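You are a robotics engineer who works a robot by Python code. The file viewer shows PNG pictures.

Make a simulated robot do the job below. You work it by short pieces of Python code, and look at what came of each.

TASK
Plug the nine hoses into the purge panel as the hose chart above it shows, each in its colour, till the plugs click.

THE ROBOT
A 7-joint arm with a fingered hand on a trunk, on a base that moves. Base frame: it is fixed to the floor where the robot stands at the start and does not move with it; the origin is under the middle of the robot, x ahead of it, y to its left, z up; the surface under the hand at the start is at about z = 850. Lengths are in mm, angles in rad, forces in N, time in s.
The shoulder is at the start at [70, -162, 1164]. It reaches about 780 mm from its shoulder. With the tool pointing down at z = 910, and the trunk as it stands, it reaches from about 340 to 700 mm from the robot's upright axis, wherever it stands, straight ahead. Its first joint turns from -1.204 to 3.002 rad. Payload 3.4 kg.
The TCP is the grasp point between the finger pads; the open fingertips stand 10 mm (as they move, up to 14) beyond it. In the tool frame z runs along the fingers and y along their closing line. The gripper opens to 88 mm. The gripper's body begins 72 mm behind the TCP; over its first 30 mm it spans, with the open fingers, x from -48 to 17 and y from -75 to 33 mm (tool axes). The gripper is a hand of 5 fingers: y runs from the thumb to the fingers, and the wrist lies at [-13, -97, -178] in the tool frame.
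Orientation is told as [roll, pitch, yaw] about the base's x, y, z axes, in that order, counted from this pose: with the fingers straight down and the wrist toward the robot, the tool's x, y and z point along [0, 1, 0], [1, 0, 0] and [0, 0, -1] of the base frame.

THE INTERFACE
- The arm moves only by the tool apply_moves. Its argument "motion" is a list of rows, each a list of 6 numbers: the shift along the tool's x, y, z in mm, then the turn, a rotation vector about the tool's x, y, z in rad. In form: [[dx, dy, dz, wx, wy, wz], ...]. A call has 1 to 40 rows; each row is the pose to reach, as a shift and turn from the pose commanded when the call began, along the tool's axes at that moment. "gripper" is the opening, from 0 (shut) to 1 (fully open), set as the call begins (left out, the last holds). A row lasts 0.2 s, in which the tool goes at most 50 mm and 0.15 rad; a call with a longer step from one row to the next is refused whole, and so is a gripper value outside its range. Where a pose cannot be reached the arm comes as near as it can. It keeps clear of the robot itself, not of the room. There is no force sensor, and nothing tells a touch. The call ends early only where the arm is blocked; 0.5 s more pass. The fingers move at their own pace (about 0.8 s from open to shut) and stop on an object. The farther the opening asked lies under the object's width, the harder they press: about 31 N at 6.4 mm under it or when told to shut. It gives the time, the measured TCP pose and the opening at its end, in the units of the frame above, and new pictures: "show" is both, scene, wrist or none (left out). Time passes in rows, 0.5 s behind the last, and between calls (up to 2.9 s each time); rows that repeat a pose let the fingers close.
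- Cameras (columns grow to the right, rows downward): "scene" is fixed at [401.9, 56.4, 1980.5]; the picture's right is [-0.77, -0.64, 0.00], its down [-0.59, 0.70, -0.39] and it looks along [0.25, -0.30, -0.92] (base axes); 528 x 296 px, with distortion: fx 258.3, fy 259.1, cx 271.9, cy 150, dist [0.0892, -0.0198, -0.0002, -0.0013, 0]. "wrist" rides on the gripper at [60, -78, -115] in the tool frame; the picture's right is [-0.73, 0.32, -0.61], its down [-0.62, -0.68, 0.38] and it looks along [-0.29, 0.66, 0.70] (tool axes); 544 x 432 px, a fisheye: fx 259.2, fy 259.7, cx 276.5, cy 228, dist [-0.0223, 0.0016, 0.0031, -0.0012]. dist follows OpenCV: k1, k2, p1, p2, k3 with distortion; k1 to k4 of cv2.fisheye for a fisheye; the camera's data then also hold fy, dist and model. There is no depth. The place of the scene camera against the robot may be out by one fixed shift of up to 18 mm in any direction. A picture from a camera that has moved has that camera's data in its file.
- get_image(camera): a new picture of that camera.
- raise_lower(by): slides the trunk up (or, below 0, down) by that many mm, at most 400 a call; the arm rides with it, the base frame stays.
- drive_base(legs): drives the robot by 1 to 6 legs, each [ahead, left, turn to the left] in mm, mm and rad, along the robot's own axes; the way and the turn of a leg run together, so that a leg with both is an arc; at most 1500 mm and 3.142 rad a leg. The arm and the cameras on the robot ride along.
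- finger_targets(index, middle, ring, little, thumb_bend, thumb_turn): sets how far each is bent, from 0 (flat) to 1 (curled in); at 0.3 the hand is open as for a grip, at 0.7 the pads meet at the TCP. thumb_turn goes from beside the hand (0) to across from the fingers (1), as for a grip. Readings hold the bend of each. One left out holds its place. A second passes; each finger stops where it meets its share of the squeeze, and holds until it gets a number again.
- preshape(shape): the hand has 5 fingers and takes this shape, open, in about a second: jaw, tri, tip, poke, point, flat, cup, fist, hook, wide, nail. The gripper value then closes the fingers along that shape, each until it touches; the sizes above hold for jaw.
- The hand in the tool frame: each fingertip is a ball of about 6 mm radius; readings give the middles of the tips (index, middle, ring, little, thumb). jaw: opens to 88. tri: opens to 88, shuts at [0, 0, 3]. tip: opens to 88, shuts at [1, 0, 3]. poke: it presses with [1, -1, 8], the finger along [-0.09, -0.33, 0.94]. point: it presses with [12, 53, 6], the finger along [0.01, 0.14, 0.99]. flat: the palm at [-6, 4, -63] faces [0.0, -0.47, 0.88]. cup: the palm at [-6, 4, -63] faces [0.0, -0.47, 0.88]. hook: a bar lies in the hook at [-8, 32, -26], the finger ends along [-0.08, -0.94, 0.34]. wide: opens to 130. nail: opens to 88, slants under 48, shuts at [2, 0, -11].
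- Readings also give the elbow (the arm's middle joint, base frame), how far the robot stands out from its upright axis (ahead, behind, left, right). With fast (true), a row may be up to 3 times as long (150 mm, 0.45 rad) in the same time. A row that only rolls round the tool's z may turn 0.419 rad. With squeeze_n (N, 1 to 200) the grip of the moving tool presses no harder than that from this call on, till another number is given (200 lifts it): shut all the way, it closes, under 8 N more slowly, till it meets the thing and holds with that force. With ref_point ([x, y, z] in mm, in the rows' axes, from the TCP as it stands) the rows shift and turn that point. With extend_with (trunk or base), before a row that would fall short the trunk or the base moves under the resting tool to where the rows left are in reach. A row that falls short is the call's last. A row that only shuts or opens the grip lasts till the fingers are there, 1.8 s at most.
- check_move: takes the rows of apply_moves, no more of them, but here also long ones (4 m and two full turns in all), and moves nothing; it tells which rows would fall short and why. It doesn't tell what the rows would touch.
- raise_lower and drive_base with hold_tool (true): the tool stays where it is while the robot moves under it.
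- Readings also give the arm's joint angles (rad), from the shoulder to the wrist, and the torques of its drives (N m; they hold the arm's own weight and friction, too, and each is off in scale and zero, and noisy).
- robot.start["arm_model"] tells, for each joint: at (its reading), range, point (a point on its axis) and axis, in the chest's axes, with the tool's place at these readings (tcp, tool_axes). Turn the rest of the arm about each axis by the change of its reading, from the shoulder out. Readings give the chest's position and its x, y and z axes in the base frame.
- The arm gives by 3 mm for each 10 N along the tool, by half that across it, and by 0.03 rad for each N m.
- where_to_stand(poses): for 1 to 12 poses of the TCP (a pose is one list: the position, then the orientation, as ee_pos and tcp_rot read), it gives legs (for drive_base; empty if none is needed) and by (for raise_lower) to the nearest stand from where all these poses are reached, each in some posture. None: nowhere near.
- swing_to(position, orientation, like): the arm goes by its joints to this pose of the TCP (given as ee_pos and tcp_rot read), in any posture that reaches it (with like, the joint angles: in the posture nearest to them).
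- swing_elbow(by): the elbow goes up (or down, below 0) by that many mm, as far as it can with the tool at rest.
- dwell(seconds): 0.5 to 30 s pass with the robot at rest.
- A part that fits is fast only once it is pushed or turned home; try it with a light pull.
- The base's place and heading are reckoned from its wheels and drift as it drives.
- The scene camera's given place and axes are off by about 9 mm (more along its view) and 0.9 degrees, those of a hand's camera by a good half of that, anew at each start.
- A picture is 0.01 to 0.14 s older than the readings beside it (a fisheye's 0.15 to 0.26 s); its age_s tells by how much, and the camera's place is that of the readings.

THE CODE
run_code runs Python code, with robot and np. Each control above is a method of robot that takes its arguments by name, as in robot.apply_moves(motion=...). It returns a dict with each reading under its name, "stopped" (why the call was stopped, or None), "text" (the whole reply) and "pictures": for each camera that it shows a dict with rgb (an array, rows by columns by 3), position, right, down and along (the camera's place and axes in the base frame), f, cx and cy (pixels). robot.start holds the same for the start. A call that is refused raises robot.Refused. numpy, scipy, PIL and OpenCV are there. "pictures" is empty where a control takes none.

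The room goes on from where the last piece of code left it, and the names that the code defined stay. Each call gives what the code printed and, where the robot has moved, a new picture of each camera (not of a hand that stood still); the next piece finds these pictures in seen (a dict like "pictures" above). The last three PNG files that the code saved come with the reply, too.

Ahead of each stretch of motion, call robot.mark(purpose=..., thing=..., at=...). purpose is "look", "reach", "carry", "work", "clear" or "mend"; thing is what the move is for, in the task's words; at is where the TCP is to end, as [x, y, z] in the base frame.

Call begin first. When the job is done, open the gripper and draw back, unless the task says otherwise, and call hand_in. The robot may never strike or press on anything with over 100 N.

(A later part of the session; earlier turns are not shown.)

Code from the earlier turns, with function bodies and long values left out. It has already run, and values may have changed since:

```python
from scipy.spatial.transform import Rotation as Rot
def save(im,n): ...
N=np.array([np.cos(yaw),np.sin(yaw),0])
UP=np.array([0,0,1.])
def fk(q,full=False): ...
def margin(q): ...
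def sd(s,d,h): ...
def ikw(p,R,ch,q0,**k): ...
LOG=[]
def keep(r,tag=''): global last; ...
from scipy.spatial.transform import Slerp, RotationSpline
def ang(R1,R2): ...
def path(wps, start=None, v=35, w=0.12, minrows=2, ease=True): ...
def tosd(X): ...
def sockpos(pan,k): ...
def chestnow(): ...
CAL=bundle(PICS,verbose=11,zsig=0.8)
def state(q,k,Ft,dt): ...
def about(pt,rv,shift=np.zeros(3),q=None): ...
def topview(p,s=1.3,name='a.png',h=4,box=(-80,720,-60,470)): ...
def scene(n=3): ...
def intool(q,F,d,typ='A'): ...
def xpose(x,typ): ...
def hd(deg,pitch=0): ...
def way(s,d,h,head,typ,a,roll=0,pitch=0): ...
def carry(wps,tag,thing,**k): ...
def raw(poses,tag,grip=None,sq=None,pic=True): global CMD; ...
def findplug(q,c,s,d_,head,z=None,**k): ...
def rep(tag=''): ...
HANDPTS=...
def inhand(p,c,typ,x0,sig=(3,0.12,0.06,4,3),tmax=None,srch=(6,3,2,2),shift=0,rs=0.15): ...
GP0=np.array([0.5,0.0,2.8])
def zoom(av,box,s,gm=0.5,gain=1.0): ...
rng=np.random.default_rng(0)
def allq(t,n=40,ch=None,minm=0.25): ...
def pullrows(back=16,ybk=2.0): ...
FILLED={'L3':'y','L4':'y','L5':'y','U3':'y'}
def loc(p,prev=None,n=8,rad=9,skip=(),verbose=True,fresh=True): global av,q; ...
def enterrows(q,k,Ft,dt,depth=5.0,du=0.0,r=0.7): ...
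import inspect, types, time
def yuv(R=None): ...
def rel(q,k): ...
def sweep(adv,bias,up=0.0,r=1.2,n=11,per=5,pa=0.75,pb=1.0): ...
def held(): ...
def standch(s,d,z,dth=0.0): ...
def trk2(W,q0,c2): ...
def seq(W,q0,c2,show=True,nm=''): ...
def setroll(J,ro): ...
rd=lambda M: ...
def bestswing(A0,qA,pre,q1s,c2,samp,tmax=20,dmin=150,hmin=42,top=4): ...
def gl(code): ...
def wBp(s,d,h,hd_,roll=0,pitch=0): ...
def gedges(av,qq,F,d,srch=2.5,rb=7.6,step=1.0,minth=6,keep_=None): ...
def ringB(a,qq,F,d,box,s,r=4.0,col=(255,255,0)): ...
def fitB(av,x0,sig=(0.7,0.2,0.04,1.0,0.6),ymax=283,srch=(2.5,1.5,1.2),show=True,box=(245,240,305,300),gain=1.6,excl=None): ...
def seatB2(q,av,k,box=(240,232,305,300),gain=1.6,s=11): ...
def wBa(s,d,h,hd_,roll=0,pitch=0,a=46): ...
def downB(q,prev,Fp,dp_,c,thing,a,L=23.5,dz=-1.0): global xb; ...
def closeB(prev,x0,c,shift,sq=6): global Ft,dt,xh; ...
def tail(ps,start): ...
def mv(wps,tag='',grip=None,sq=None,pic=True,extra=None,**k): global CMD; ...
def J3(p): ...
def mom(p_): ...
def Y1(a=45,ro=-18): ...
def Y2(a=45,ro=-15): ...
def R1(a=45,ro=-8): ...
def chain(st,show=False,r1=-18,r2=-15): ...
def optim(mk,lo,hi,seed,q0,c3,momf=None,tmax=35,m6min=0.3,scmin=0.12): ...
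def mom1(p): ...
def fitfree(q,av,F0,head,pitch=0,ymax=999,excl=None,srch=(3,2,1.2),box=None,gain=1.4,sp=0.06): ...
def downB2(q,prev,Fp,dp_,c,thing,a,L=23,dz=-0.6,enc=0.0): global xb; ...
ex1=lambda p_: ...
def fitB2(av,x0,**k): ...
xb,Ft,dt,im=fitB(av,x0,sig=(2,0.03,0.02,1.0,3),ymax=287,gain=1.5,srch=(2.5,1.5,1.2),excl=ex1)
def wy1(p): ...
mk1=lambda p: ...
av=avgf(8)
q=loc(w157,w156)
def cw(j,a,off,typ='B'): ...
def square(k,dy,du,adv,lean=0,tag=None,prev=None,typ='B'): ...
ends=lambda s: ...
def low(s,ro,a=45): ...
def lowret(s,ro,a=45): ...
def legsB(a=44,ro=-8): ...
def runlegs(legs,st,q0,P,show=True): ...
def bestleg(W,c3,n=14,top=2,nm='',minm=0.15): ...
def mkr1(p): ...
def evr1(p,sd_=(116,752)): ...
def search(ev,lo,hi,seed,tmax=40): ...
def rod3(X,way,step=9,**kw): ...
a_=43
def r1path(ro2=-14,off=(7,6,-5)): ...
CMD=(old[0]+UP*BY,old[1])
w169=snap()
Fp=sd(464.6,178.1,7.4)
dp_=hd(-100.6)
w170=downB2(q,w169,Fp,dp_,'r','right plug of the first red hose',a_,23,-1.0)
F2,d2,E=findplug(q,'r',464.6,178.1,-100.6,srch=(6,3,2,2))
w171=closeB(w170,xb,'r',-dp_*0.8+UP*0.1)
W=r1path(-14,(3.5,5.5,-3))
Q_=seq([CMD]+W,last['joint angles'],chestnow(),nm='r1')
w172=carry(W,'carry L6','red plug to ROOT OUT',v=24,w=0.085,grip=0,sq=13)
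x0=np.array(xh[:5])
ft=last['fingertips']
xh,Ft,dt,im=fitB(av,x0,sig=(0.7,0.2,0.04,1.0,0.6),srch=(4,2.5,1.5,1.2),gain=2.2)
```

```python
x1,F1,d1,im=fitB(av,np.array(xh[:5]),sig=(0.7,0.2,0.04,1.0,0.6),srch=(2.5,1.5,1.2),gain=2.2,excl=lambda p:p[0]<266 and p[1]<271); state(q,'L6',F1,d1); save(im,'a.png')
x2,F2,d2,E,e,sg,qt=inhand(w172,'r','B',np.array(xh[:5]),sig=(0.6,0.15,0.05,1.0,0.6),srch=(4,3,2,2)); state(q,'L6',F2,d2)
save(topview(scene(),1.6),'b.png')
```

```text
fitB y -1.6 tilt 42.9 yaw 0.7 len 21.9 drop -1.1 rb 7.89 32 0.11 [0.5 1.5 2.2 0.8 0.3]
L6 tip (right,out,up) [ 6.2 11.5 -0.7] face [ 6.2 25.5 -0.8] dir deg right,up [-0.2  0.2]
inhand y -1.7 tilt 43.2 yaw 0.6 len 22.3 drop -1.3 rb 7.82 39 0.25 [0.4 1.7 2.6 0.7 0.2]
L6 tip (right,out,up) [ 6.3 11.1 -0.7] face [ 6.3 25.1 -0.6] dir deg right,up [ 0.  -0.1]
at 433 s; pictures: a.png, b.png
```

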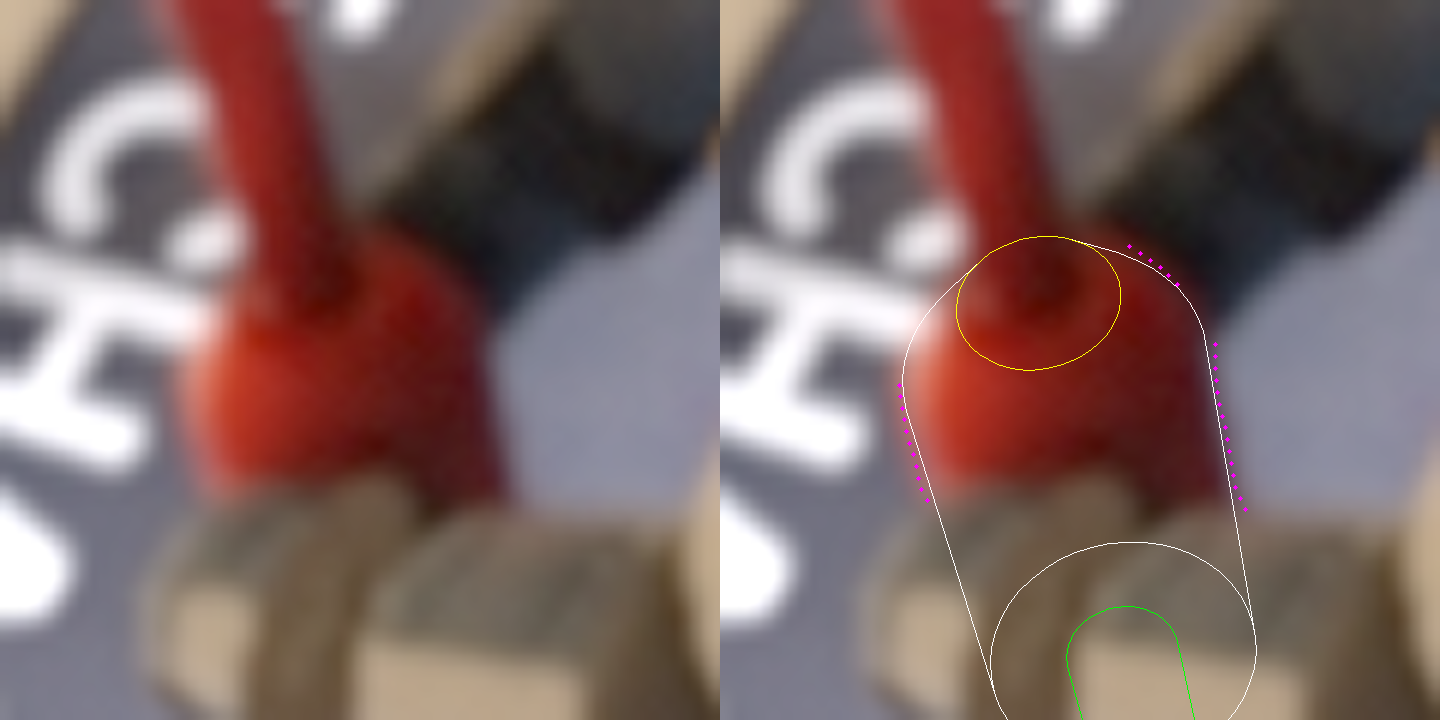

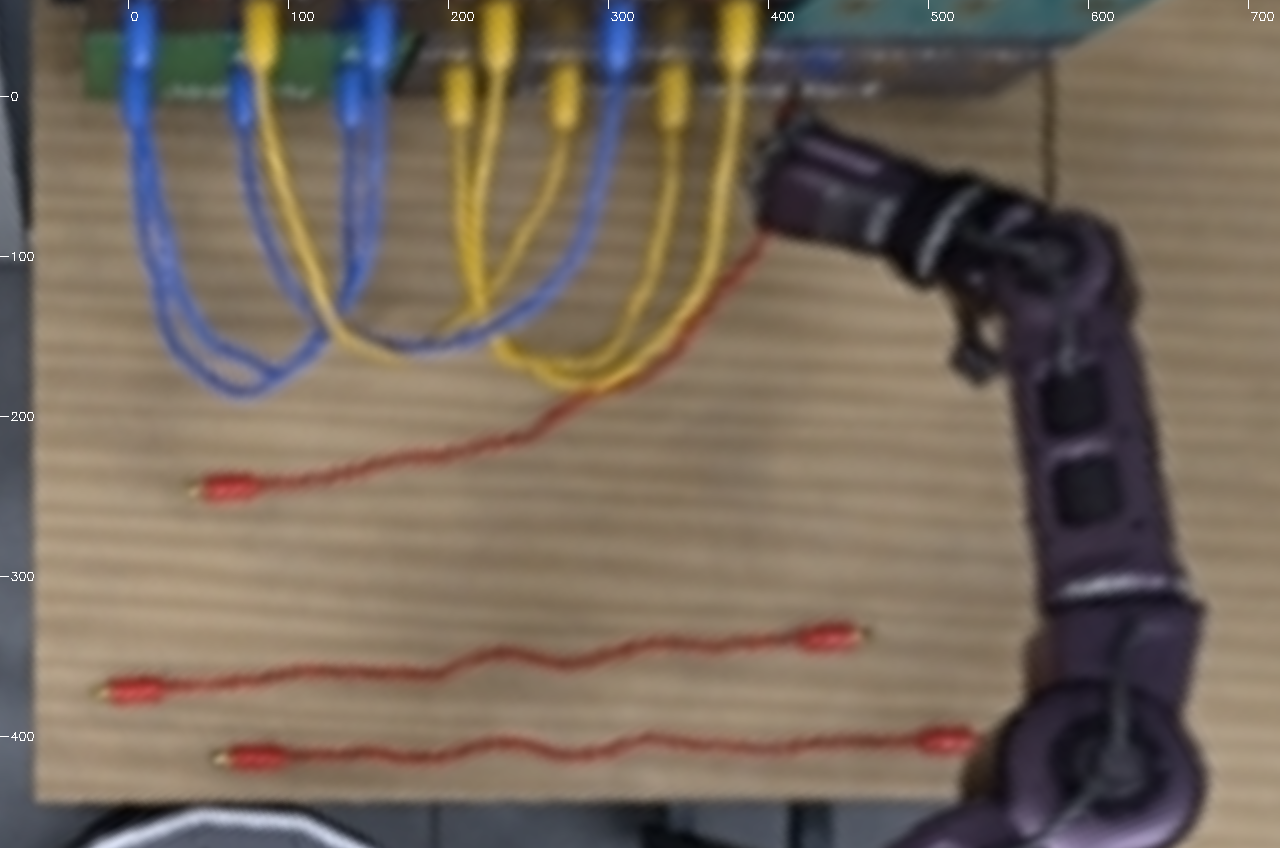

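```python
xh=np.array([-1.7,np.radians(42.6),0.01,22.2,-1.2]); Ft,dt=xpose(xh,'B')
rs=enterrows(q,'L6',Ft,dt,depth=5.5,du=0.5); FILLED['L6']='r'
robot.mark(purpose='work',thing='red plug into ROOT OUT',at=[float(a) for a in rs[-1][0]+N*12])
w173=raw(rs+[rs[-1]],'enter L6'); loc(w173,w172,rad=7); rep(); rel(q,'L6')
xh,Ft,dt,im=fitB(av,np.array(xh[:5]),sig=(0.7,0.2,0.04,1.0,0.6),srch=(3,2,1.2),gain=2.2); state(q,'L6',Ft,dt); save(im,'a.png')
save(zoom(av,(200,200,360,340),6,0.6,1.5),'b.png')
```

```text
enter L6 rows 7 stopped None err s,d,h [ 2.5  0.4 -1. ] [ 3.5  1.4 -2. ] gap 11.4 t 434.6
loc 7 tC tRI tHO tCHA tMBER tm1r! L7 med 0.15 sg [0.12 0.52 0.19] err [ 9.6  6.2 -4.6]
     idx [1.7, 8.9, 2.9] thumb [-0.4, -11.6, 0.8] F push,right,up [ 1.  -0.1 -3.2]
(y,out,u) index [10.3 32.4 -2.6] thumb [-10.2  32.6   0.3] mid [ 0.1 32.5 -1.2] centre [ 1.4 31.7 -1.7]
fitB y -1.4 tilt 44.4 yaw 0.6 len 21.9 drop -1.7 rb 7.86 38 0.07 [0.5 1.3 2.2 0.8 0.3]
L6 tip (right,out,up) [ 0.2 -4.2 -0.6] face [ 0.1  9.8 -0.4] dir deg right,up [ 0.3 -1. ]
at 435 s; pictures: scene, wrist, a.png, b.png
```

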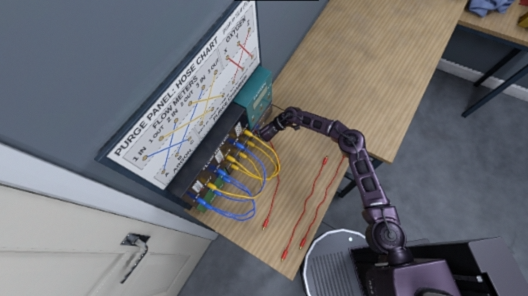

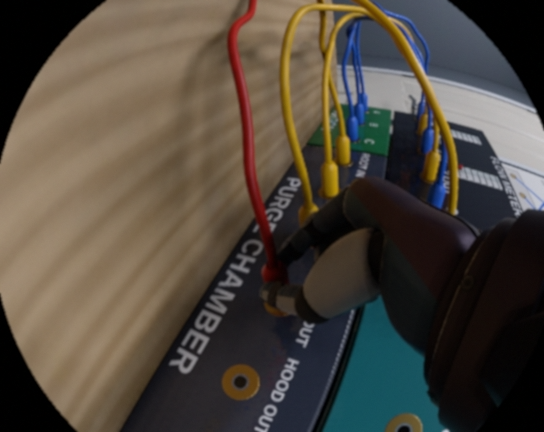

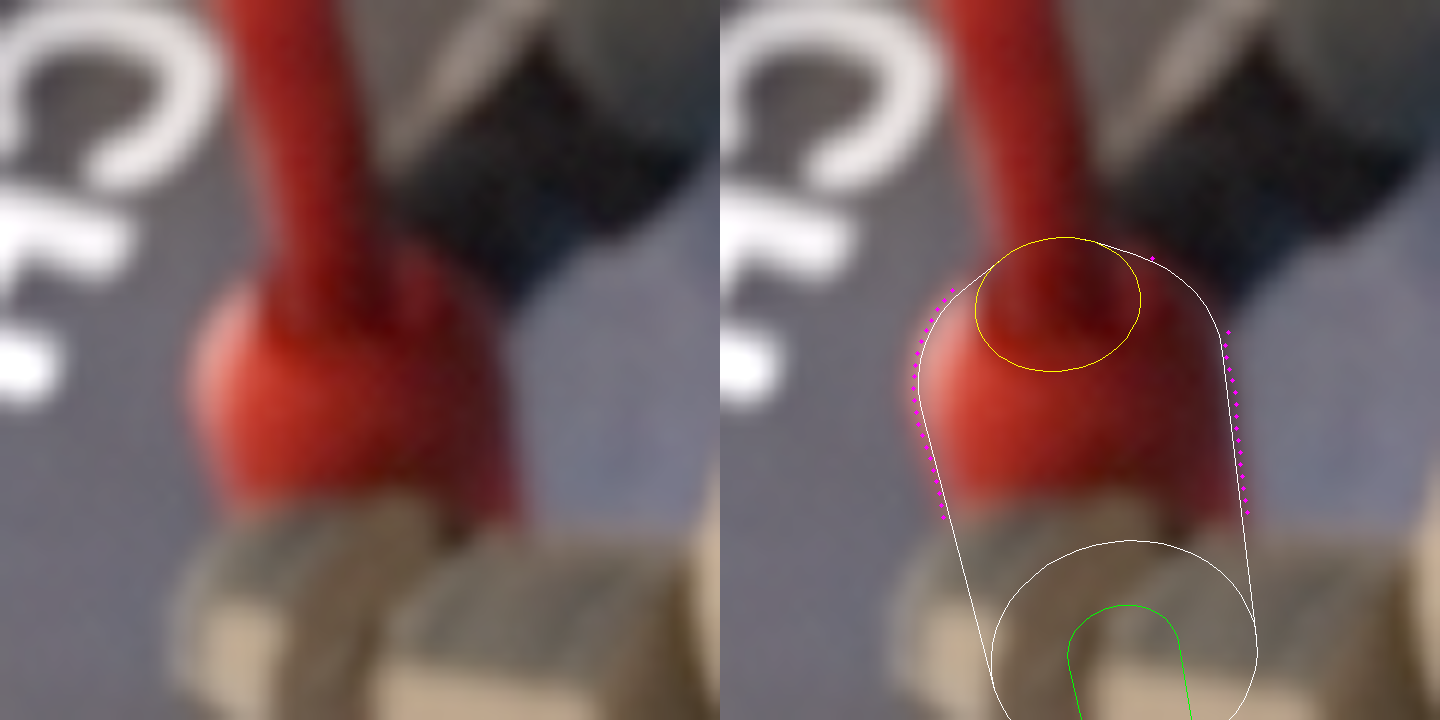

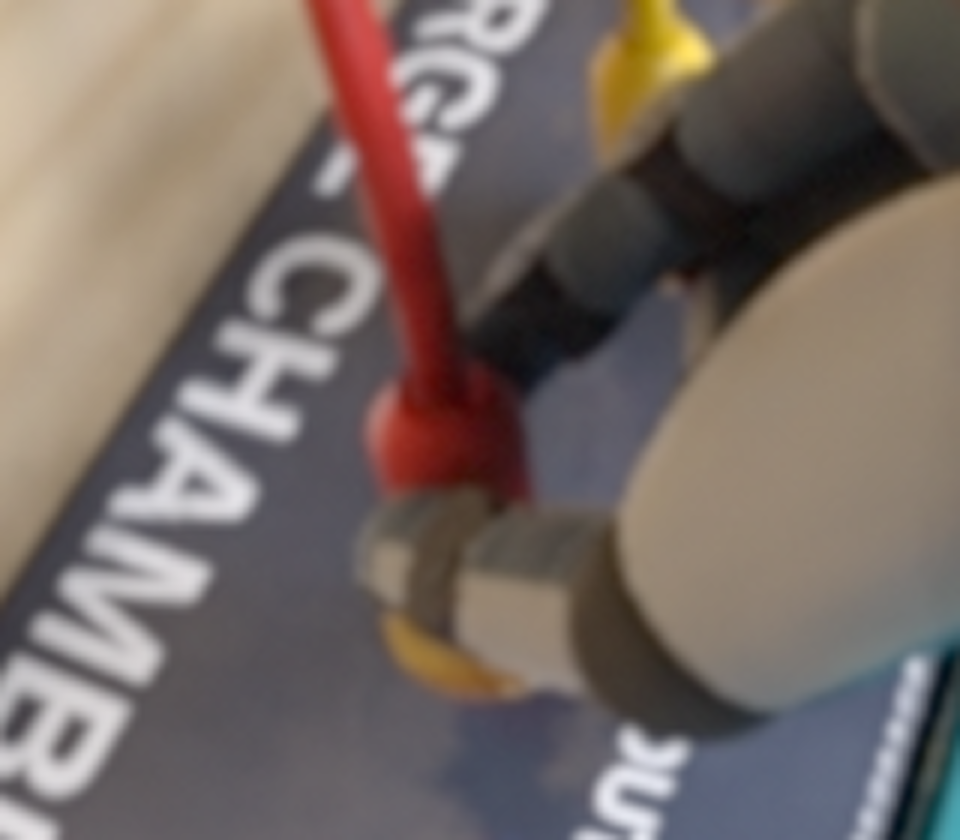

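```python
print(last['clock'],LOG[-1][0])
def press2(k,y0,gap,du=0.3,tot=-8.5,load=7.5,lean=0.0):
    yv,uv=yuv(); a1=max(gap-5.5,1.0); b1=-1.6-y0; Pn=q['tp']+q['tR']@GP0
    ax=np.cross(CMD[1][:,2],N); ax=yv*np.sign(ax@yv)
    raw([about(Pn,ax*np.radians(lean)*u,(N*a1+yv*b1+uv*du)*u,q) for u in (0.25,0.55,0.82,1.0)],'firm',grip=0,sq=17,pic=False); rep()
    if not held(): return None
    yv,uv=yuv(); c0,R0=CMD[0].copy(),CMD[1].copy(); raw([(c0+(N*1.5-yv*2.2)*u,R0) for u in (0.35,0.7,1.0)],'squeeze',grip=0,sq=200,pic=False); rep()
    if not held(): return None
    w=raw(sweep(gap-a1-1.5+load,tot+3.8),'push '+k); rep(); return w
w174=press2('L6',1.0,9.2,du=1.8,tot=-8,lean=4.0)
if w174 is not None:
    loc(w174,w173,rad=8); rel(q,'L6'); save(seatB2(q,av,'L6',gain=2.2),'a.png')
```

```text
434.6 enter L6
firm rows 4 stopped None err s,d,h [ 0.8  3.6 -0.7] None gap 11.2 t 435.9
     idx [1.4, 9.5, 2.3] thumb [0.1, -11.6, 1.4] F push,right,up [ 7.8 -1.9 -2. ]
squeeze rows 3 stopped None err s,d,h [ 1.   3.2 -0.2] None gap 9.4 t 436.7
     idx [0.4, 11.3, 2.8] thumb [1.7, -8.7, 0.9] F push,right,up [10.7 -3.8 -1.6]
push L6 rows 11 stopped None err s,d,h [1.5 7.  0.2] [ 2.   7.4 -2.5] gap 11.1 t 439.2
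     idx [0.9, 15.0, 3.8] thumb [3.2, -5.7, -0.4] F push,right,up [17.6 -4.7 -2. ]
loc 6 tC tRI tHO tCHA tMBER L7 med 0.15 sg [0.13 0.71 0.18] err [ 8.  11.2 -3.9]
(y,out,u) index [ 9.  19.6 -0.1] thumb [-11.7  24.2   1.2] mid [-1.4 21.9  0.6] centre [-6.  20.   0.9]
at 439 s; pictures: scene, wrist, a.png
```

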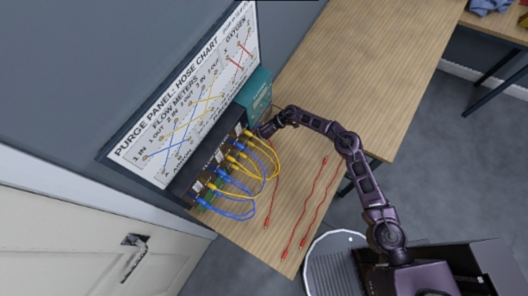

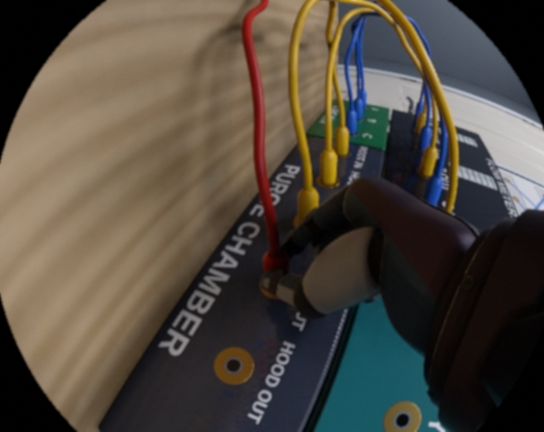

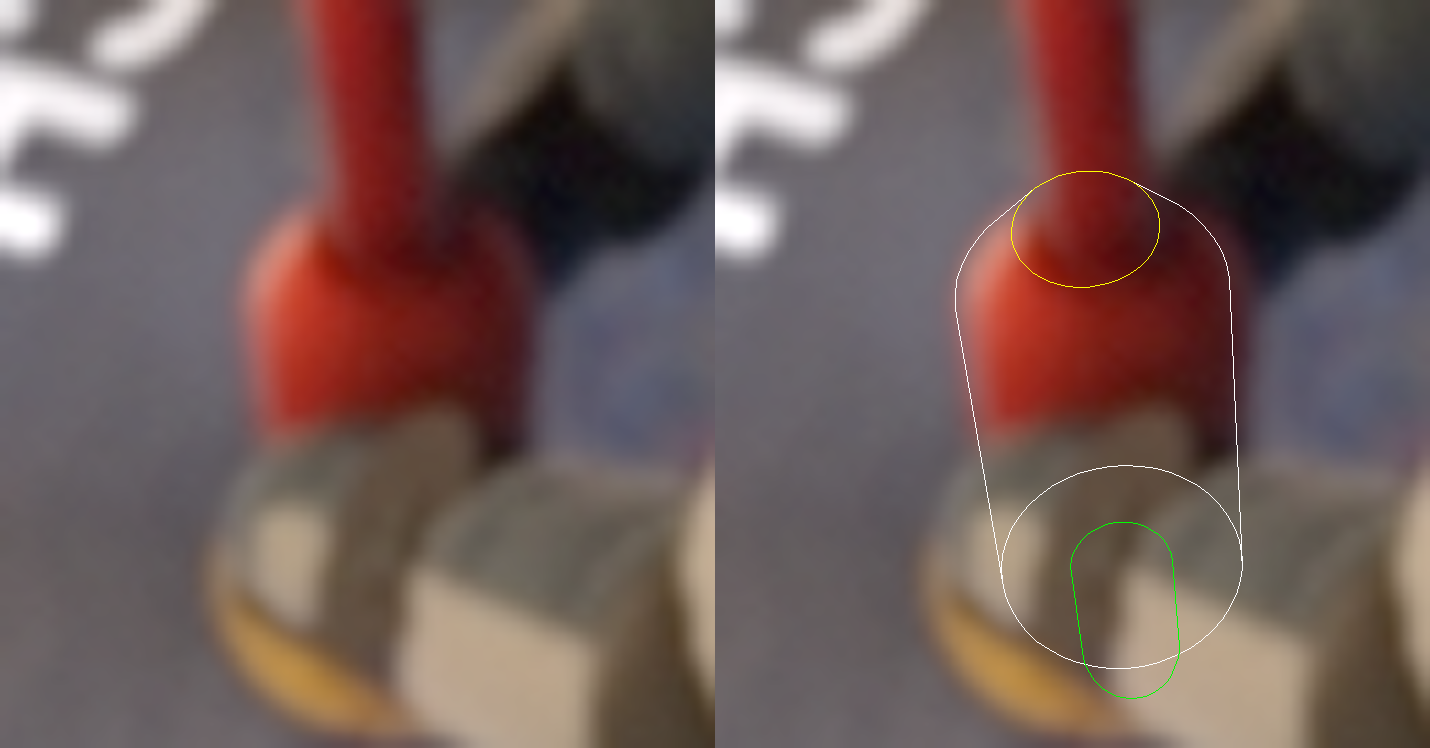

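```python
rs=pullrows(13.5,3.5); robot.mark(purpose='work',thing='light pull on red plug in ROOT OUT',at=[float(a) for a in rs[-1][0]])
w175=raw(rs+[rs[-1]],'pull L6'); rep(); loc(w175,w174,rad=8); rel(q,'L6'); save(seatB2(q,av,'L6',gain=2.2),'a.png')
```

```text
pull L6 rows 4 stopped None err s,d,h [ 2.6 -3.5 -2.6] [ 3.2 -2.8 -3.6] gap 10.5 t 440.0
     idx [0.2, 14.6, 4.3] thumb [0.8, -5.1, 0.5] F push,right,up [-9.4  2.7 -1.7]
loc 6 tC tRI tHO tCHA tMBER L7 med 0.14 sg [0.12 0.68 0.18] err [11.  -0.2 -5.1]
(y,out,u) index [ 9.1 20.6 -1.4] thumb [-10.5  24.    0.8] mid [-0.7 22.3 -0.3] centre [-5.5 22.  -0.5]
at 440 s; pictures: scene, wrist, a.png
```

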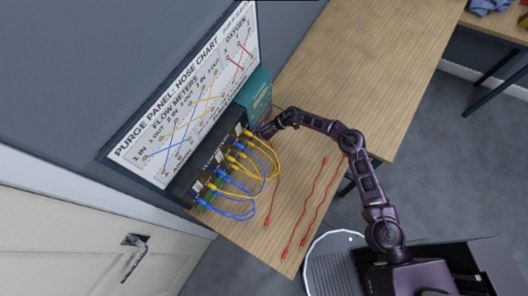

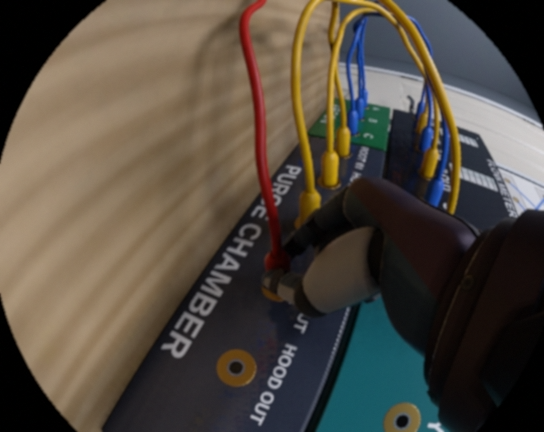

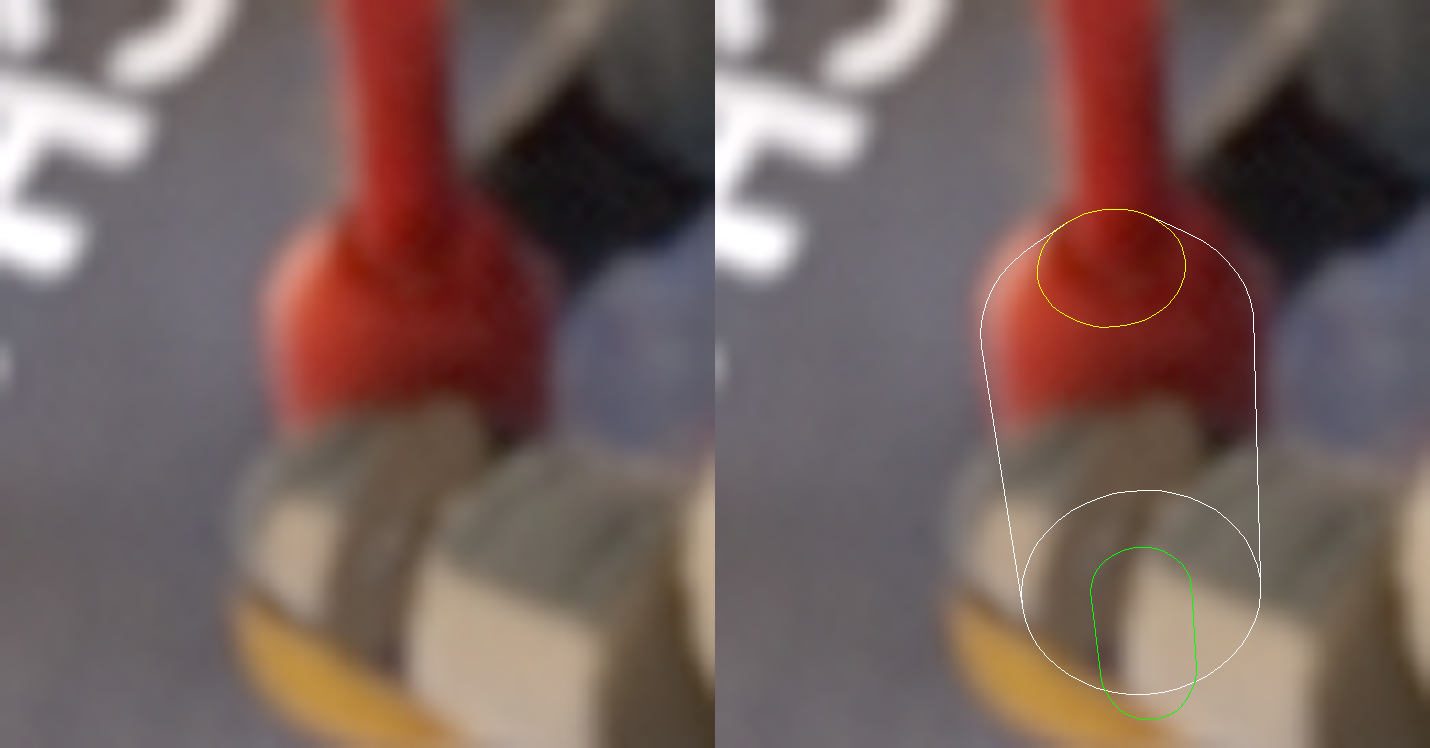

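```python
def wA(s,d,h,hd_,roll=0,pitch=0,a=28): return way(s,d,h,hd_,'A',a,roll,pitch)
def lowA(s,ro=22,a=28): return [wA(s+2,90,68,-4,ro,2,a),wA(s,48,58,0,ro,0,a),wA(s,14,58,0,ro,0,a)]
def upA(s,ro=22,a=28): return [wA(s-22,78,190,10,ro,6,a),wA(s-2,48,162,0,ro,0,a),wA(s,14,163,0,ro,0,a)]
A1=[wA(433,338,7,-88),wA(436,328,45,-84),wA(455,200,80,-35,12,3)]+lowA(451.5)
A2=[wA(508,403,7,-90),wA(511,392,45,-86),wA(522,220,80,-35,12,3)]+lowA(516)
A3=[wA(295,360,7,135),wA(297,350,55,130),wA(330,220,160,75,10,8)]+upA(451.5)
A4=[wA(205,340,7,128),wA(207,330,55,124),wA(255,210,180,70,10,8)]+upA(387)
A5=[wA(70,246,7,96),wA(80,246,55,94),wA(200,220,170,75,5,8),wA(380,140,210,40,15,8)]+upA(516)
for k_,ro in (('L7',22),('U6',22),('U8',22)):
    S=tosd(sockpos(CAL['pan'],k_)); t=wA(S[0],20,S[2],0,ro); print(k_,tosd(t[0]+HANDPTS@t[1].T).round().astype(int).tolist())
t0=time.time()
for stn in ((116,752,1290),(116,752,1400),(96,707,1290),(96,707,1400),(180,715,1350)):
    c3=standch(*stn); print(stn)
    for nm,W in (('A1',A1),('A2',A2),('A3',A3),('A4',A4),('A5',A5)): bestleg(W,c3,n=16,top=2,nm='   '+nm)
print(time.time()-t0)
```

```text
L7 [[469, 19, 49], [432, 19, 64], [506, 23, 87], [491, 78, 49], [451, 74, 56], [423, 45, 120], [418, 14, 243], [440, 5, 203], [405, 29, 210], [470, 127, 237], [373, 108, 238], [427, 74, 258], [411, 158, 216], [517, 51, 140], [505, 111, 110]]
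U6 [[405, 19, 154], [368, 19, 169], [442, 23, 192], [426, 78, 155], [386, 74, 161], [358, 45, 226], [354, 14, 349], [376, 5, 309], [340, 29, 315], [405, 127, 343], [309, 108, 344], [363, 74, 363], [346, 158, 322], [452, 51, 245], [440, 111, 216]]
U8 [[534, 19, 154], [497, 19, 169], [571, 23, 192], [555, 78, 155], [515, 74, 161], [487, 45, 226], [483, 14, 349], [505, 5, 309], [469, 29, 315], [534, 127, 343], [438, 108, 344], [492, 74, 363], [475, 158, 322], [581, 51, 245], [569, 111, 216]]
(116, 752, 1290)
   A1 2 [(0.22, [1.0, 0.3, 2.1, 1.4, -1.9, -1.1, 2.4], [0.9, 0.9, 1.9, 0.3, -1.2, -0.8, 1.2], 0.56), (0.22, [1.1, 0.3, 2.2, 1.4, 1.1, 1.0, -0.7], [0.9, 0.9, 1.9, 0.3, 1.9, 0.8, -1.9], 0.5)]
   A2 7 []
   A3 6 [(0.15, [-0.6, 1.6, -0.9, 1.6, 1.0, 0.8, 0.7], [-1.0, 1.9, -0.2, 0.8, 2.4, -0.5, 1.8], 0.03), (0.14, [-0.1, 1.6, -1.4, 1.6, 0.9, 0.7, 0.8], [-1.0, 1.9, -0.2, 0.8, 2.4, -0.5, 1.8], 0.03)]
   A4 7 [(0.15, [-0.7, 0.5, 0.6, 1.8, 1.5, -1.0, -0.4], [-1.0, 1.7, 0.4, 1.1, 1.4, -0.8, 2.3], 0.84), (0.13, [0.8, 1.6, -2.1, 1.8, 1.3, 0.4, 0.5], [-1.0, 2.1, -0.4, 1.1, 2.5, -0.4, 2.0], 0.02)]
   A5 5 [(-0.35, [-0.3, 0.5, 0.1, 1.9, 0.4, -0.8, 0.9], [0.6, 1.2, 0.1, 0.3, 0.6, -1.0, 1.4], 0.81), (-0.35, [-0.3, 0.9, -0.2, 1.9, 0.3, -0.7, 1.4], [0.6, 1.2, 0.1, 0.3, 0.6, -1.0, 1.4], 0.66)]
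(116, 752, 1400)
   A1 6 []
   A2 5 []
   A3 6 [(0.19, [-0.6, 0.6, 0.3, 1.1, 2.0, -1.0, -1.2], [0.6, 1.0, 0.3, 0.2, 0.4, -0.8, 1.5], 0.72)]
   A4 8 [(0.02, [-0.4, 1.1, -0.7, 1.4, 0.3, 0.3, 1.2], [0.3, 1.0, 0.1, 0.7, 0.5, -1.1, 1.9], 0.0), (0.0, [-0.6, 0.8, -0.0, 1.4, -1.0, 0.5, 2.1], [0.3, 1.0, 0.1, 0.7, 0.5, -1.0, 1.9], 0.01)]
   A5 8 []
(96, 707, 1290)
   A1 5 [(0.38, [1.0, 0.3, 2.2, 1.6, -1.8, -1.0, 2.2], [0.9, 0.7, 1.9, 0.8, -0.9, -0.9, 0.8], 0.76), (0.35, [1.0, 0.3, 2.2, 1.6, 1.3, 1.0, -0.9], [0.9, 0.7, 1.9, 0.8, 2.2, 0.9, -2.3], 0.73)]
   A2 6 []
   A3 7 [(0.41, [0.4, 1.6, -2.1, 1.7, -2.1, -0.8, -2.6], [-0.7, 2.0, -0.7, 1.1, -0.4, 0.3, -1.5], 0.01), (0.35, [0.4, 1.6, -2.1, 1.7, 1.0, 0.8, 0.6], [-0.6, 1.9, -0.7, 1.1, 2.4, -0.3, 1.8], 0.02)]
   A4 8 [(0.25, [-0.7, 1.6, -0.8, 1.9, 1.4, 0.6, 0.3], [-0.8, 2.2, -0.7, 1.3, 2.5, -0.2, 2.0], 0.02), (0.2, [-0.2, 1.6, -1.3, 1.9, 1.4, 0.6, 0.3], [-0.8, 2.2, -0.7, 1.3, 2.5, -0.2, 2.0], 0.01)]
   A5 5 [(0.15, [-0.5, 0.7, 0.0, 2.0, 0.2, -0.7, 1.3], [-0.5, 1.3, 0.6, 0.8, 1.0, -1.1, 1.7], 0.69), (0.15, [-0.4, 0.3, 0.3, 2.0, -2.7, 0.9, -2.5], [-0.5, 1.3, 0.6, 0.8, -2.1, 1.1, -1.5], 0.86)]
(96, 707, 1400)
   A1 4 []
   A2 5 []
   A3 8 [(0.25, [-0.7, 0.5, 0.5, 1.2, 1.9, -1.0, -1.3], [-0.0, 1.0, 0.5, 0.8, 0.6, -1.0, 1.7], 0.91)]
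   A4 9 [(0.18, [-0.6, 0.3, 0.5, 1.4, 1.5, -0.9, -0.9], [-0.1, 0.9, 0.4, 1.1, 0.5, -1.2, 2.0], 0.91), (-0.17, [-0.6, 1.1, -0.5, 1.4, 0.4, 0.3, 1.0], [-0.1, 0.9, 0.4, 1.1, 0.5, -1.2, 2.0], 0.1)]
   A5 8 []
(180, 715, 1350)
   A1 3 [(0.36, [0.9, 0.1, 2.2, 1.4, 1.3, 1.1, -0.6], [0.8, 0.5, 1.8, 0.8, 2.2, 0.8, -2.1], 0.65), (0.34, [0.9, 0.1, 2.2, 1.4, -1.8, -1.1, 2.5], [0.8, 0.5, 1.8, 0.8, -0.9, -0.8, 1.0], 0.65)]
   A2 7 [(0.36, [0.8, 0.2, 2.2, 1.5, -1.6, -1.1, 2.3], [0.7, 0.8, 1.7, 0.5, -0.8, -0.8, 1.1], 0.76), (0.32, [0.8, 0.2, 2.2, 1.5, 1.6, 1.1, -0.9], [0.7, 0.8, 1.8, 0.5, 2.3, 0.7, -2.0], 0.74)]
   A3 5 [(0.19, [-0.7, 0.4, 0.5, 1.6, 1.6, -1.0, -0.8], [-0.2, 1.2, 0.2, 1.2, 0.8, -1.2, 2.2], 0.97), (0.0, [-0.6, 1.3, -0.7, 1.6, -2.3, -0.4, -2.5], [-1.2, 2.1, -0.4, 1.2, -0.6, 0.1, -1.1], 0.05)]
   A4 5 [(0.17, [-0.6, 1.1, -0.4, 1.8, -2.4, 0.0, -2.5], [-0.0, 1.2, -0.1, 1.3, -2.4, 1.2, -0.7], 0.03), (0.11, [-0.6, 0.4, 0.4, 1.8, 1.2, -0.8, -0.4], [-0.0, 1.2, -0.0, 1.3, 0.7, -1.3, 2.4], 0.82)]
   A5 4 [(0.24, [-0.2, 0.3, 0.0, 1.7, 0.2, -0.7, 0.9], [-0.3, 1.2, 0.4, 1.0, 0.8, -1.1, 2.0], 0.71), (0.24, [-0.2, 0.5, -0.2, 1.7, 0.1, -0.7, 1.2], [-0.3, 1.2, 0.4, 1.0, 0.8, -1.1, 2.0], 0.68)]
36.17041897773743
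at 440 s; pictures: none, as the robot has not moved
```

```python
def trkq(W,q0,c2,v=55,w=0.2):
    ps=path(W[1:],start=W[0],v=v,w=0.14,ease=False); qq=q0.copy(); Q=[qq]
    for p,R in ps:
        qq,e,er=ikw(p,R,c2,qq,wreg=0.03,wlim=0.03); Q.append(qq)
        if e+er*100>3: return -1,np.array(Q),9
    Q=np.array(Q); st=np.abs(np.diff(Q,axis=0)).max(); return min(min(margin(a) for a in Q),0.85-st),Q,st
def legseeds(W,c3,seeds):
    best=(-1,None)
    for s0 in seeds:
        q0=np.array(s0,float)
        for _ in range(2): q0,e,er=ikw(W[0][0],W[0][1],c3,q0,wreg=0.01,wlim=0.03)
        if e>1 or er>0.01 or margin(q0)<max(0.12,best[0]): continue
        sc,Q_,s_=trkq(W,q0,c3)
        if sc>best[0]: best=(sc,Q_)
    return best
SR=[[0.9,0.1,2.2,1.4,1.3,1.1,-0.6],[0.9,0.1,2.2,1.4,-1.8,-1.1,2.4],[0.2,1.9,-0.6,1.5,2.2,1.0,-1.0],[0.2,1.9,-0.6,1.5,-1.0,-1.0,2.2]]
SL=[[-0.7,0.5,0.5,1.6,1.6,-1.0,-0.8],[-0.7,0.5,0.5,1.6,-1.5,1.0,2.3],[-0.6,0.75,0.35,2.0,-2.6,0.7,-2.0],[-0.3,0.5,0,1.8,0.2,-0.7,1.0],[0.4,1.6,-2.1,1.7,1.0,0.8,0.6]]
t0=time.time(); RES=[]
while time.time()-t0<50:
    stn=(rng.uniform(100,520),rng.uniform(707,770),rng.uniform(1200,1440),rng.uniform(-0.8,0.7)); c3=standch(*stn)
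    a=legseeds(A2,c3,SR)[0]; b=legseeds(A1,c3,SR)[0] if a>0.1 else -1
    RES.append((min(a,b),stn))
RES.sort(key=lambda r:-r[0]); print(len(RES))
for r in RES[:12]: print(round(r[0],2),np.round(r[1],2))
```

```text
84
0.39 [ 159.12  714.93 1204.02   -0.08]
0.38 [ 135.06  717.66 1261.2    -0.01]
0.3 [ 331.46  740.43 1223.4     0.27]
0.3 [ 347.4   756.88 1220.48    0.53]
0.28 [ 196.15  747.49 1217.66    0.3 ]
0.27 [ 227.32  727.89 1206.85    0.53]
0.26 [ 358.75  742.61 1301.57    0.2 ]
0.25 [ 353.11  751.99 1243.96    0.41]
0.25 [ 274.29  738.77 1378.28    0.21]
0.25 [ 373.59  739.55 1233.51    0.44]
0.22 [ 238.01  707.36 1341.77    0.26]
0.22 [ 391.67  729.81 1380.03    0.21]
at 440 s; pictures: none, as the robot has not moved
```

```python
t0=time.time(); RES2=[]
while time.time()-t0<55:
    stn=(rng.uniform(60,520),rng.uniform(707,790),rng.uniform(1200,1440),rng.uniform(-0.8,0.7)); c3=standch(*stn)
    a=legseeds(A5,c3,SL)[0]; b=legseeds(A3,c3,SL)[0] if a>0.15 else -1; c=legseeds(A4,c3,SL)[0] if b>0.15 else -1
    RES2.append((min(a,b,c),stn,(a,b,c)))
RES2.sort(key=lambda r:-r[0]); print(len(RES2))
for r in RES2[:12]: print(round(r[0],2),np.round(r[1],2),np.round(r[2],2))
```

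```text
80
0.2 [ 114.24  707.29 1389.27    0.2 ] [0.21 0.23 0.2 ]
0.16 [ 287.77  772.99 1387.19    0.49] [0.27 0.17 0.16]
0.16 [ 246.44  765.4  1335.01    0.17] [0.21 0.16 0.16]
0.11 [ 266.69  762.46 1348.33    0.08] [0.15 0.15 0.11]
0.11 [ 202.72  763.17 1332.27    0.43] [0.21 0.17 0.11]
0.07 [ 235.58  751.91 1399.1    -0.06] [0.23 0.24 0.07]
-1 [ 417.46  726.98 1219.7    -0.62] [-1 -1 -1]
-1 [ 441.84  764.84 1245.05   -0.19] [ 0.19  0.   -1.  ]
-1 [ 374.62  770.2  1230.04    0.06] [ 0. -1. -1.]
-1 [  87.67  756.93 1398.43    0.48] [-1 -1 -1]
-1 [  84.03  768.65 1341.09   -0.57] [-1 -1 -1]
-1 [ 175.7   728.1  1330.81   -0.2 ] [ 0.22  0.13 -1.  ]
at 440 s; pictures: none, as the robot has not moved
```

```python
def armpts(qq,c3):
    p,R,ps,ax=fk(np.array(qq,float),True); return tosd(ps@c3[1].T+c3[0])
for z in (1200,1240,1280):
    c3=standch(140,709,z)
    for nm,W in (('A1',A1),('A2',A2)):
        for sd0 in SR[:2]:
            sc,Q_=legseeds(W,c3,[sd0])
            if Q_ is not None: print(z,nm,round(sc,2),Q_[0].round(1),Q_[-1].round(1),'elbow',armpts(Q_[0],c3)[3].round(),armpts(Q_[-1],c3)[3].round(),'wrist',armpts(Q_[0],c3)[5].round(),armpts(Q_[-1],c3)[5].round())
c3=standch(140,709,1240)
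for nm,t in (('hover r2',wA(433,338,60,-88)),('L7',wA(451,48,58,0,22))):
    print(nm); 
    for a in allq(t,n=40,ch=c3,minm=0.12): print('   ',a.round(1),round(margin(a),2),armpts(a,c3)[3].round())
```

```text
1200 A1 0.22 [ 1.3  0.2  2.1  1.9  1.1  0.9 -1. ] [ 1.3  0.6  1.8  1.2  2.   1.  -2.5] elbow [ 93. 281. 259.] [201. 250. 277.] wrist [333. 245. 160.] [419. 110. 236.]
1200 A1 0.42 [ 1.3  0.2  2.1  1.9 -2.  -0.9  2.2] [ 1.4  0.6  1.9  1.2 -1.2 -0.9  0.6] elbow [ 93. 281. 258.] [203. 246. 299.] wrist [333. 245. 160.] [419. 110. 236.]
1200 A2 0.23 [ 1.1  0.4  2.1  2.   1.4  0.9 -1.3] [ 1.2  0.8  1.8  1.   2.1  1.  -2.5] elbow [156. 279. 214.] [268. 257. 270.] wrist [412. 306. 160.] [484. 110. 236.]
1200 A2 0.39 [ 1.1  0.4  2.1  2.  -1.7 -0.9  1.8] [ 1.3  0.8  1.9  1.  -1.2 -0.9  0.6] elbow [156. 279. 214.] [269. 253. 287.] wrist [412. 306. 160.] [484. 110. 236.]
1240 A1 0.29 [ 1.2  0.2  2.1  1.8  1.2  1.  -0.9] [ 1.1  0.6  1.8  1.1  2.1  1.  -2.5] elbow [ 97. 293. 264.] [209. 261. 282.] wrist [333. 245. 160.] [419. 110. 236.]
1240 A1 0.42 [ 1.2  0.2  2.1  1.8 -1.9 -1.   2.2] [ 1.2  0.6  1.9  1.1 -1.1 -0.9  0.6] elbow [ 97. 293. 264.] [209. 256. 298.] wrist [333. 245. 160.] [419. 110. 236.]
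1240 A2 0.29 [ 1.   0.3  2.2  1.8  1.5  1.  -1.2] [ 1.   0.8  1.8  0.9  2.2  1.  -2.4] elbow [156. 298. 222.] [279. 270. 280.] wrist [412. 306. 160.] [484. 110. 236.]
1240 A2 0.37 [ 1.   0.3  2.2  1.8 -1.7 -1.   1.9] [ 1.1  0.8  1.9  0.9 -1.1 -0.9  0.7] elbow [156. 298. 222.] [279. 265. 292.] wrist [412. 306. 160.] [484. 110. 236.]
1280 A1 0.36 [ 1.1  0.2  2.2  1.7  1.3  1.  -0.8] [ 1.   0.6  1.8  1.   2.2  0.9 -2.4] elbow [105. 308. 273.] [222. 274. 292.] wrist [333. 245. 160.] [419. 110. 236.]
1280 A1 0.39 [ 1.1  0.2  2.2  1.7 -1.9 -1.   2.3] [ 1.   0.6  1.9  1.  -1.  -0.9  0.7] elbow [105. 308. 273.] [221. 271. 300.] wrist [333. 245. 160.] [419. 110. 236.]
1280 A2 0.34 [ 0.9  0.3  2.2  1.7  1.5  1.  -1.1] [ 0.9  0.8  1.8  0.7  2.2  0.9 -2.3] elbow [160. 319. 233.] [296. 285. 296.] wrist [412. 306. 160.] [484. 110. 236.]
1280 A2 0.36 [ 0.9  0.3  2.2  1.7 -1.6 -1.   2. ] [ 0.9  0.8  1.9  0.7 -1.  -0.9  0.8] elbow [160. 319. 233.] [296. 282. 301.] wrist [412. 306. 160.] [484. 110. 236.]
hover r2
    [-0.7  2.  -0.6  1.9 -1.2  1.   0.8] 0.45 [366. 293. 469.]
    [-0.6  2.  -0.6  1.9  2.  -1.  -2.3] 0.41 [376. 298. 467.]
    [-0.2  1.8 -0.8  1.9 -1.3  1.2  0.9] 0.19 [419. 326. 448.]
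    [ 1.3  0.2  2.1  1.9 -2.  -1.   2.1] 0.43 [ 88. 283. 299.]
    [ 1.5  0.3  2.2  1.9  0.9  0.8 -0.9] 0.38 [109. 262. 349.]
    [ 1.7  0.4  2.3  1.9  0.6  0.6 -0.6] 0.25 [146. 249. 398.]
    [ 1.8  0.6  2.4  1.9  0.1  0.5 -0.1] 0.15 [192. 245. 435.]
L7
    [-1.   2.1 -0.6  1.4  0.7  0.  -2.4] 0.13 [328. 269. 449.]
    [-1.   2.1 -0.6  1.4  0.3  0.  -2. ] 0.15 [330. 270. 449.]
    [-1.   2.1 -0.6  1.4 -0.4  0.  -1.3] 0.16 [334. 272. 450.]
    [-0.7  1.2  0.6  1.4 -2.3  1.1 -0.9] 0.33 [466. 394. 304.]
    [-0.7  1.2  0.6  1.4  0.9 -1.1  2.3] 0.33 [466. 394. 304.]
    [-0.3  1.8 -0.7  1.4 -1.8  0.5 -0.5] 0.79 [421. 324. 428.]
    [ 0.1  1.7 -0.9  1.4  1.3 -0.6  2.6] 0.36 [435. 336. 415.]
    [ 0.4  1.7 -1.2  1.4 -1.9  0.6 -0.5] 0.79 [442. 342. 407.]
    [ 0.7  1.7 -1.4  1.4  1.2 -0.7  2.6] 0.42 [447. 348. 400.]
    [ 1.   1.7 -1.7  1.4 -1.9  0.7 -0.6] 0.71 [451. 352. 393.]
    [ 1.2  0.5  1.8  1.4  2.2  1.  -2.6] 0.38 [188. 263. 281.]
    [ 1.4  1.7 -2.   1.4  1.2 -0.8  2.5] 0.48 [457. 360. 381.]
    [ 1.4  1.7 -2.1  1.4 -2.   0.8 -0.6] 0.5 [458. 361. 380.]
    [ 1.5  0.6  2.1  1.4 -1.2 -0.7  0.3] 0.48 [205. 244. 352.]
at 440 s; pictures: none, as the robot has not moved
```

```python
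yv,uv=yuv(); sh=N*4+yv*3.5; c0,R0=CMD[0]+sh,CMD[1]; ret=(c0+uv*28-N*18,R0); ch0=chestnow(); zc=ch0[0][2]
qr,_=trk2([(c0,R0),ret],last['joint angles'],ch0); print(qr.round(2))
def blend(t0,t1,u,p=None):
    R=Slerp([0,1],Rot.from_matrix([t0[1],t1[1]]))(u).as_matrix(); return (t0[0]*(1-u)+t1[0]*u if p is None else sd(*p),R)
hovA=wA(433,338,60,-88); print('turn',ang(ret[1],hovA[1]))
def legsA(P):
    return [('reach r2',[blend(P,hovA,0.15,(405,110,125)),blend(P,hovA,0.6,(425,260,120)),hovA,A1[0]]),('A1',A1[1:]),
            ('reach r3',[wA(456,45,95,0,22),wA(490,200,125,-35,12),wA(508,400,60,-90),A2[0]]),('A2',A2[1:])]
for stn in ((116,752,zc),(116,752,1200),(140,709,zc),(140,709,1200),(140,709,1260),(220,720,1200)):
    c3=standch(*stn); P=(ret[0]+c3[0]-ch0[0],ret[1]); print(stn); runlegs(legsA(P),stn,qr,P)
```

```text
[ 1.45  1.77 -1.71  1.11 -0.57  0.76  0.83]
turn 1.9293446514743784
(116, 752, np.float64(1135.9))
   reach r2 0.06 step 0.16 |J6| 0.76 worst J 6 [-0.52  2.12 -0.76  1.81 -0.99  1.08  0.59] [335. 346. 402.]
   A1 0.25 step 0.3 |J6| 0.59 worst J 2 [ 0.38  1.57 -0.61  0.9  -1.8   1.03 -1.15] [402. 369. 279.]
   reach r3 0.21 step 0.22 |J6| 0.95 worst J 2 [-0.12  2.07 -1.27  1.87 -1.17  0.99  0.55] [388. 390. 408.]
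   A2 0.29 step 0.47 |J6| 0.58 worst J 2 [ 0.9   1.45 -1.    0.45 -1.73  1.01 -1.55] [380. 351. 262.]
(116, 752, 1200)
   reach r2 0.14 step 0.18 |J6| 0.76 worst J 6 [-0.57  1.84 -0.58  1.68 -1.23  1.21  0.74] [379. 353. 395.]
   A1 0.21 step 0.52 |J6| 0.38 worst J 6 [ 0.31  1.43 -0.56  0.8  -1.87  0.93 -1.16] [390. 363. 303.]
   reach r3 0.39 step 0.26 |J6| 0.78 worst J 2 [-0.11  1.86 -1.25  1.75 -1.28  1.    0.65] [407. 382. 412.]
   A2 -1.0 step 9.0 |J6| 0.4 worst J 4 [ 0.83  1.3  -1.09  0.23 -1.53  0.86 -1.67] [350. 336. 290.]
(140, 709, np.float64(1135.9))
   reach r2 0.14 step 0.19 |J6| 0.76 worst J 6 [-0.37  2.1  -0.83  2.02 -1.14  1.07  0.81] [377. 318. 409.]
   A1 0.24 step 0.29 |J6| 0.54 worst J 2 [ 0.15  1.85 -0.82  1.3  -1.59  0.77 -0.82] [434. 345. 354.]
   reach r3 0.14 step 0.2 |J6| 0.74 worst J 2 [-0.01  2.09 -1.37  2.08 -1.33  0.96  0.75] [420. 361. 417.]
   A2 0.24 step 0.34 |J6| 0.51 worst J 2 [ 0.45  1.79 -1.08  1.07 -1.47  0.78 -1.13] [448. 353. 331.]
(140, 709, 1200)
   reach r2 0.2 step 0.17 |J6| 0.76 worst J 6 [-0.31  1.81 -0.78  1.9  -1.36  1.21  0.95] [419. 323. 396.]
   A1 0.19 step 0.61 |J6| 0.28 worst J 6 [-0.3   1.79 -0.58  1.23 -1.57  0.59 -0.74] [417. 322. 393.]
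   reach r3 0.29 step 0.27 |J6| 0.45 worst J 2 [-0.05  1.88 -1.35  1.95 -1.41  0.94  0.85] [434. 344. 419.]
   A2 0.3 step 0.5 |J6| 0.23 worst J 4 [ 0.17  1.67 -0.97  0.98 -1.42  0.62 -1.11] [436. 336. 362.]
(140, 709, 1260)
   reach r2 0.06 step 0.13 |J6| 0.69 worst J 6 [ 0.24  1.56 -1.26  1.73 -1.52  1.32  0.97] [435. 336. 385.]
   A1 0.05 step 0.51 |J6| 0.44 worst J 6 [ 0.01  1.52 -0.67  1.1  -1.86  0.7  -0.76] [429. 331. 378.]
   reach r3 0.42 step 0.27 |J6| 0.57 worst J 4 [-0.07  1.69 -1.33  1.79 -1.48  0.95  0.89] [441. 341. 419.]
   A2 -0.05 step 0.85 |J6| 0.16 worst J 6 [ 0.05  1.48 -0.76  0.82 -1.53  0.61 -1.15] [428. 332. 366.]
(220, 720, 1200)
   reach r2 0.09 step 0.35 |J6| 0.63 worst J 6 [-0.93  1.95 -0.14  1.93 -1.2   1.15  1.09] [439. 292. 396.]
   A1 0.22 step 0.36 |J6| 0.52 worst J 1 [-0.72  1.94 -0.24  1.34 -1.62  0.59 -0.44] [451. 302. 413.]
   reach r3 0.21 step 0.3 |J6| 0.53 worst J 4 [-0.4   1.87 -0.85  2.08 -1.39  1.02  1.09] [490. 330. 410.]
   A2 0.27 step 0.53 |J6| 0.34 worst J 4 [-0.46  1.77 -0.38  1.2  -1.6   0.64 -0.72] [491. 326. 386.]
at 440 s; pictures: none, as the robot has not moved
```

```python
def upret(s): return wA(s+3,45,195,0,22)
def legsU():
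    return [('reach r3L',[wA(480,200,150,40,10),wA(340,330,100,115),wA(295,360,55,135),A3[0]]),('A3',A3[1:]),
            ('reach r2L',[upret(451.5),wA(380,170,230,35,12),wA(240,310,110,115),wA(205,340,55,128),A4[0]]),('A4',A4[1:]),
            ('reach r1L',[upret(387),wA(300,170,230,40,10),wA(110,245,120,90),wA(70,246,55,96),A5[0]]),('A5',A5[1:])]
t0=time.time()
for s_ in (60,100,140,200):
    c1=standch(s_,709,zc); P=wA(519,60,100,0,22)
    q0,e,er=ikw(*P,c1,np.array([0.3,1.85,-1.0,1.3,-1.5,0.7,-1.0]),wreg=0.03,wlim=0.03)
    for z in (1200,1260,1320):
        o,_,_=runlegs(legsU(),(s_,709,z),q0,(P[0]+UP*(z-zc),P[1]),show=False); print(s_,z,o)
print(time.time()-t0)
```

```text
60 1200 [-1.0]
60 1260 [-1.0]
60 1320 [0.15, 0.4, 0.31, 0.16, -1.0]
100 1200 [-1.0]
100 1260 [0.25, 0.35, 0.1, 0.16, -1.0]
100 1320 [0.38, 0.2, 0.15, 0.08, -1.0]
140 1200 [0.11, 0.16, -0.1, 0.06, -1.0]
140 1260 [0.2, 0.31, 0.0, 0.0, -1.0]
140 1320 [0.03, 0.07, -1.0]
200 1200 [0.09, 0.14, -1.0]
200 1260 [0.11, 0.11, -1.0]
200 1320 [0.0, 0.02, -1.0]
7.802470684051514
at 440 s; pictures: none, as the robot has not moved
```

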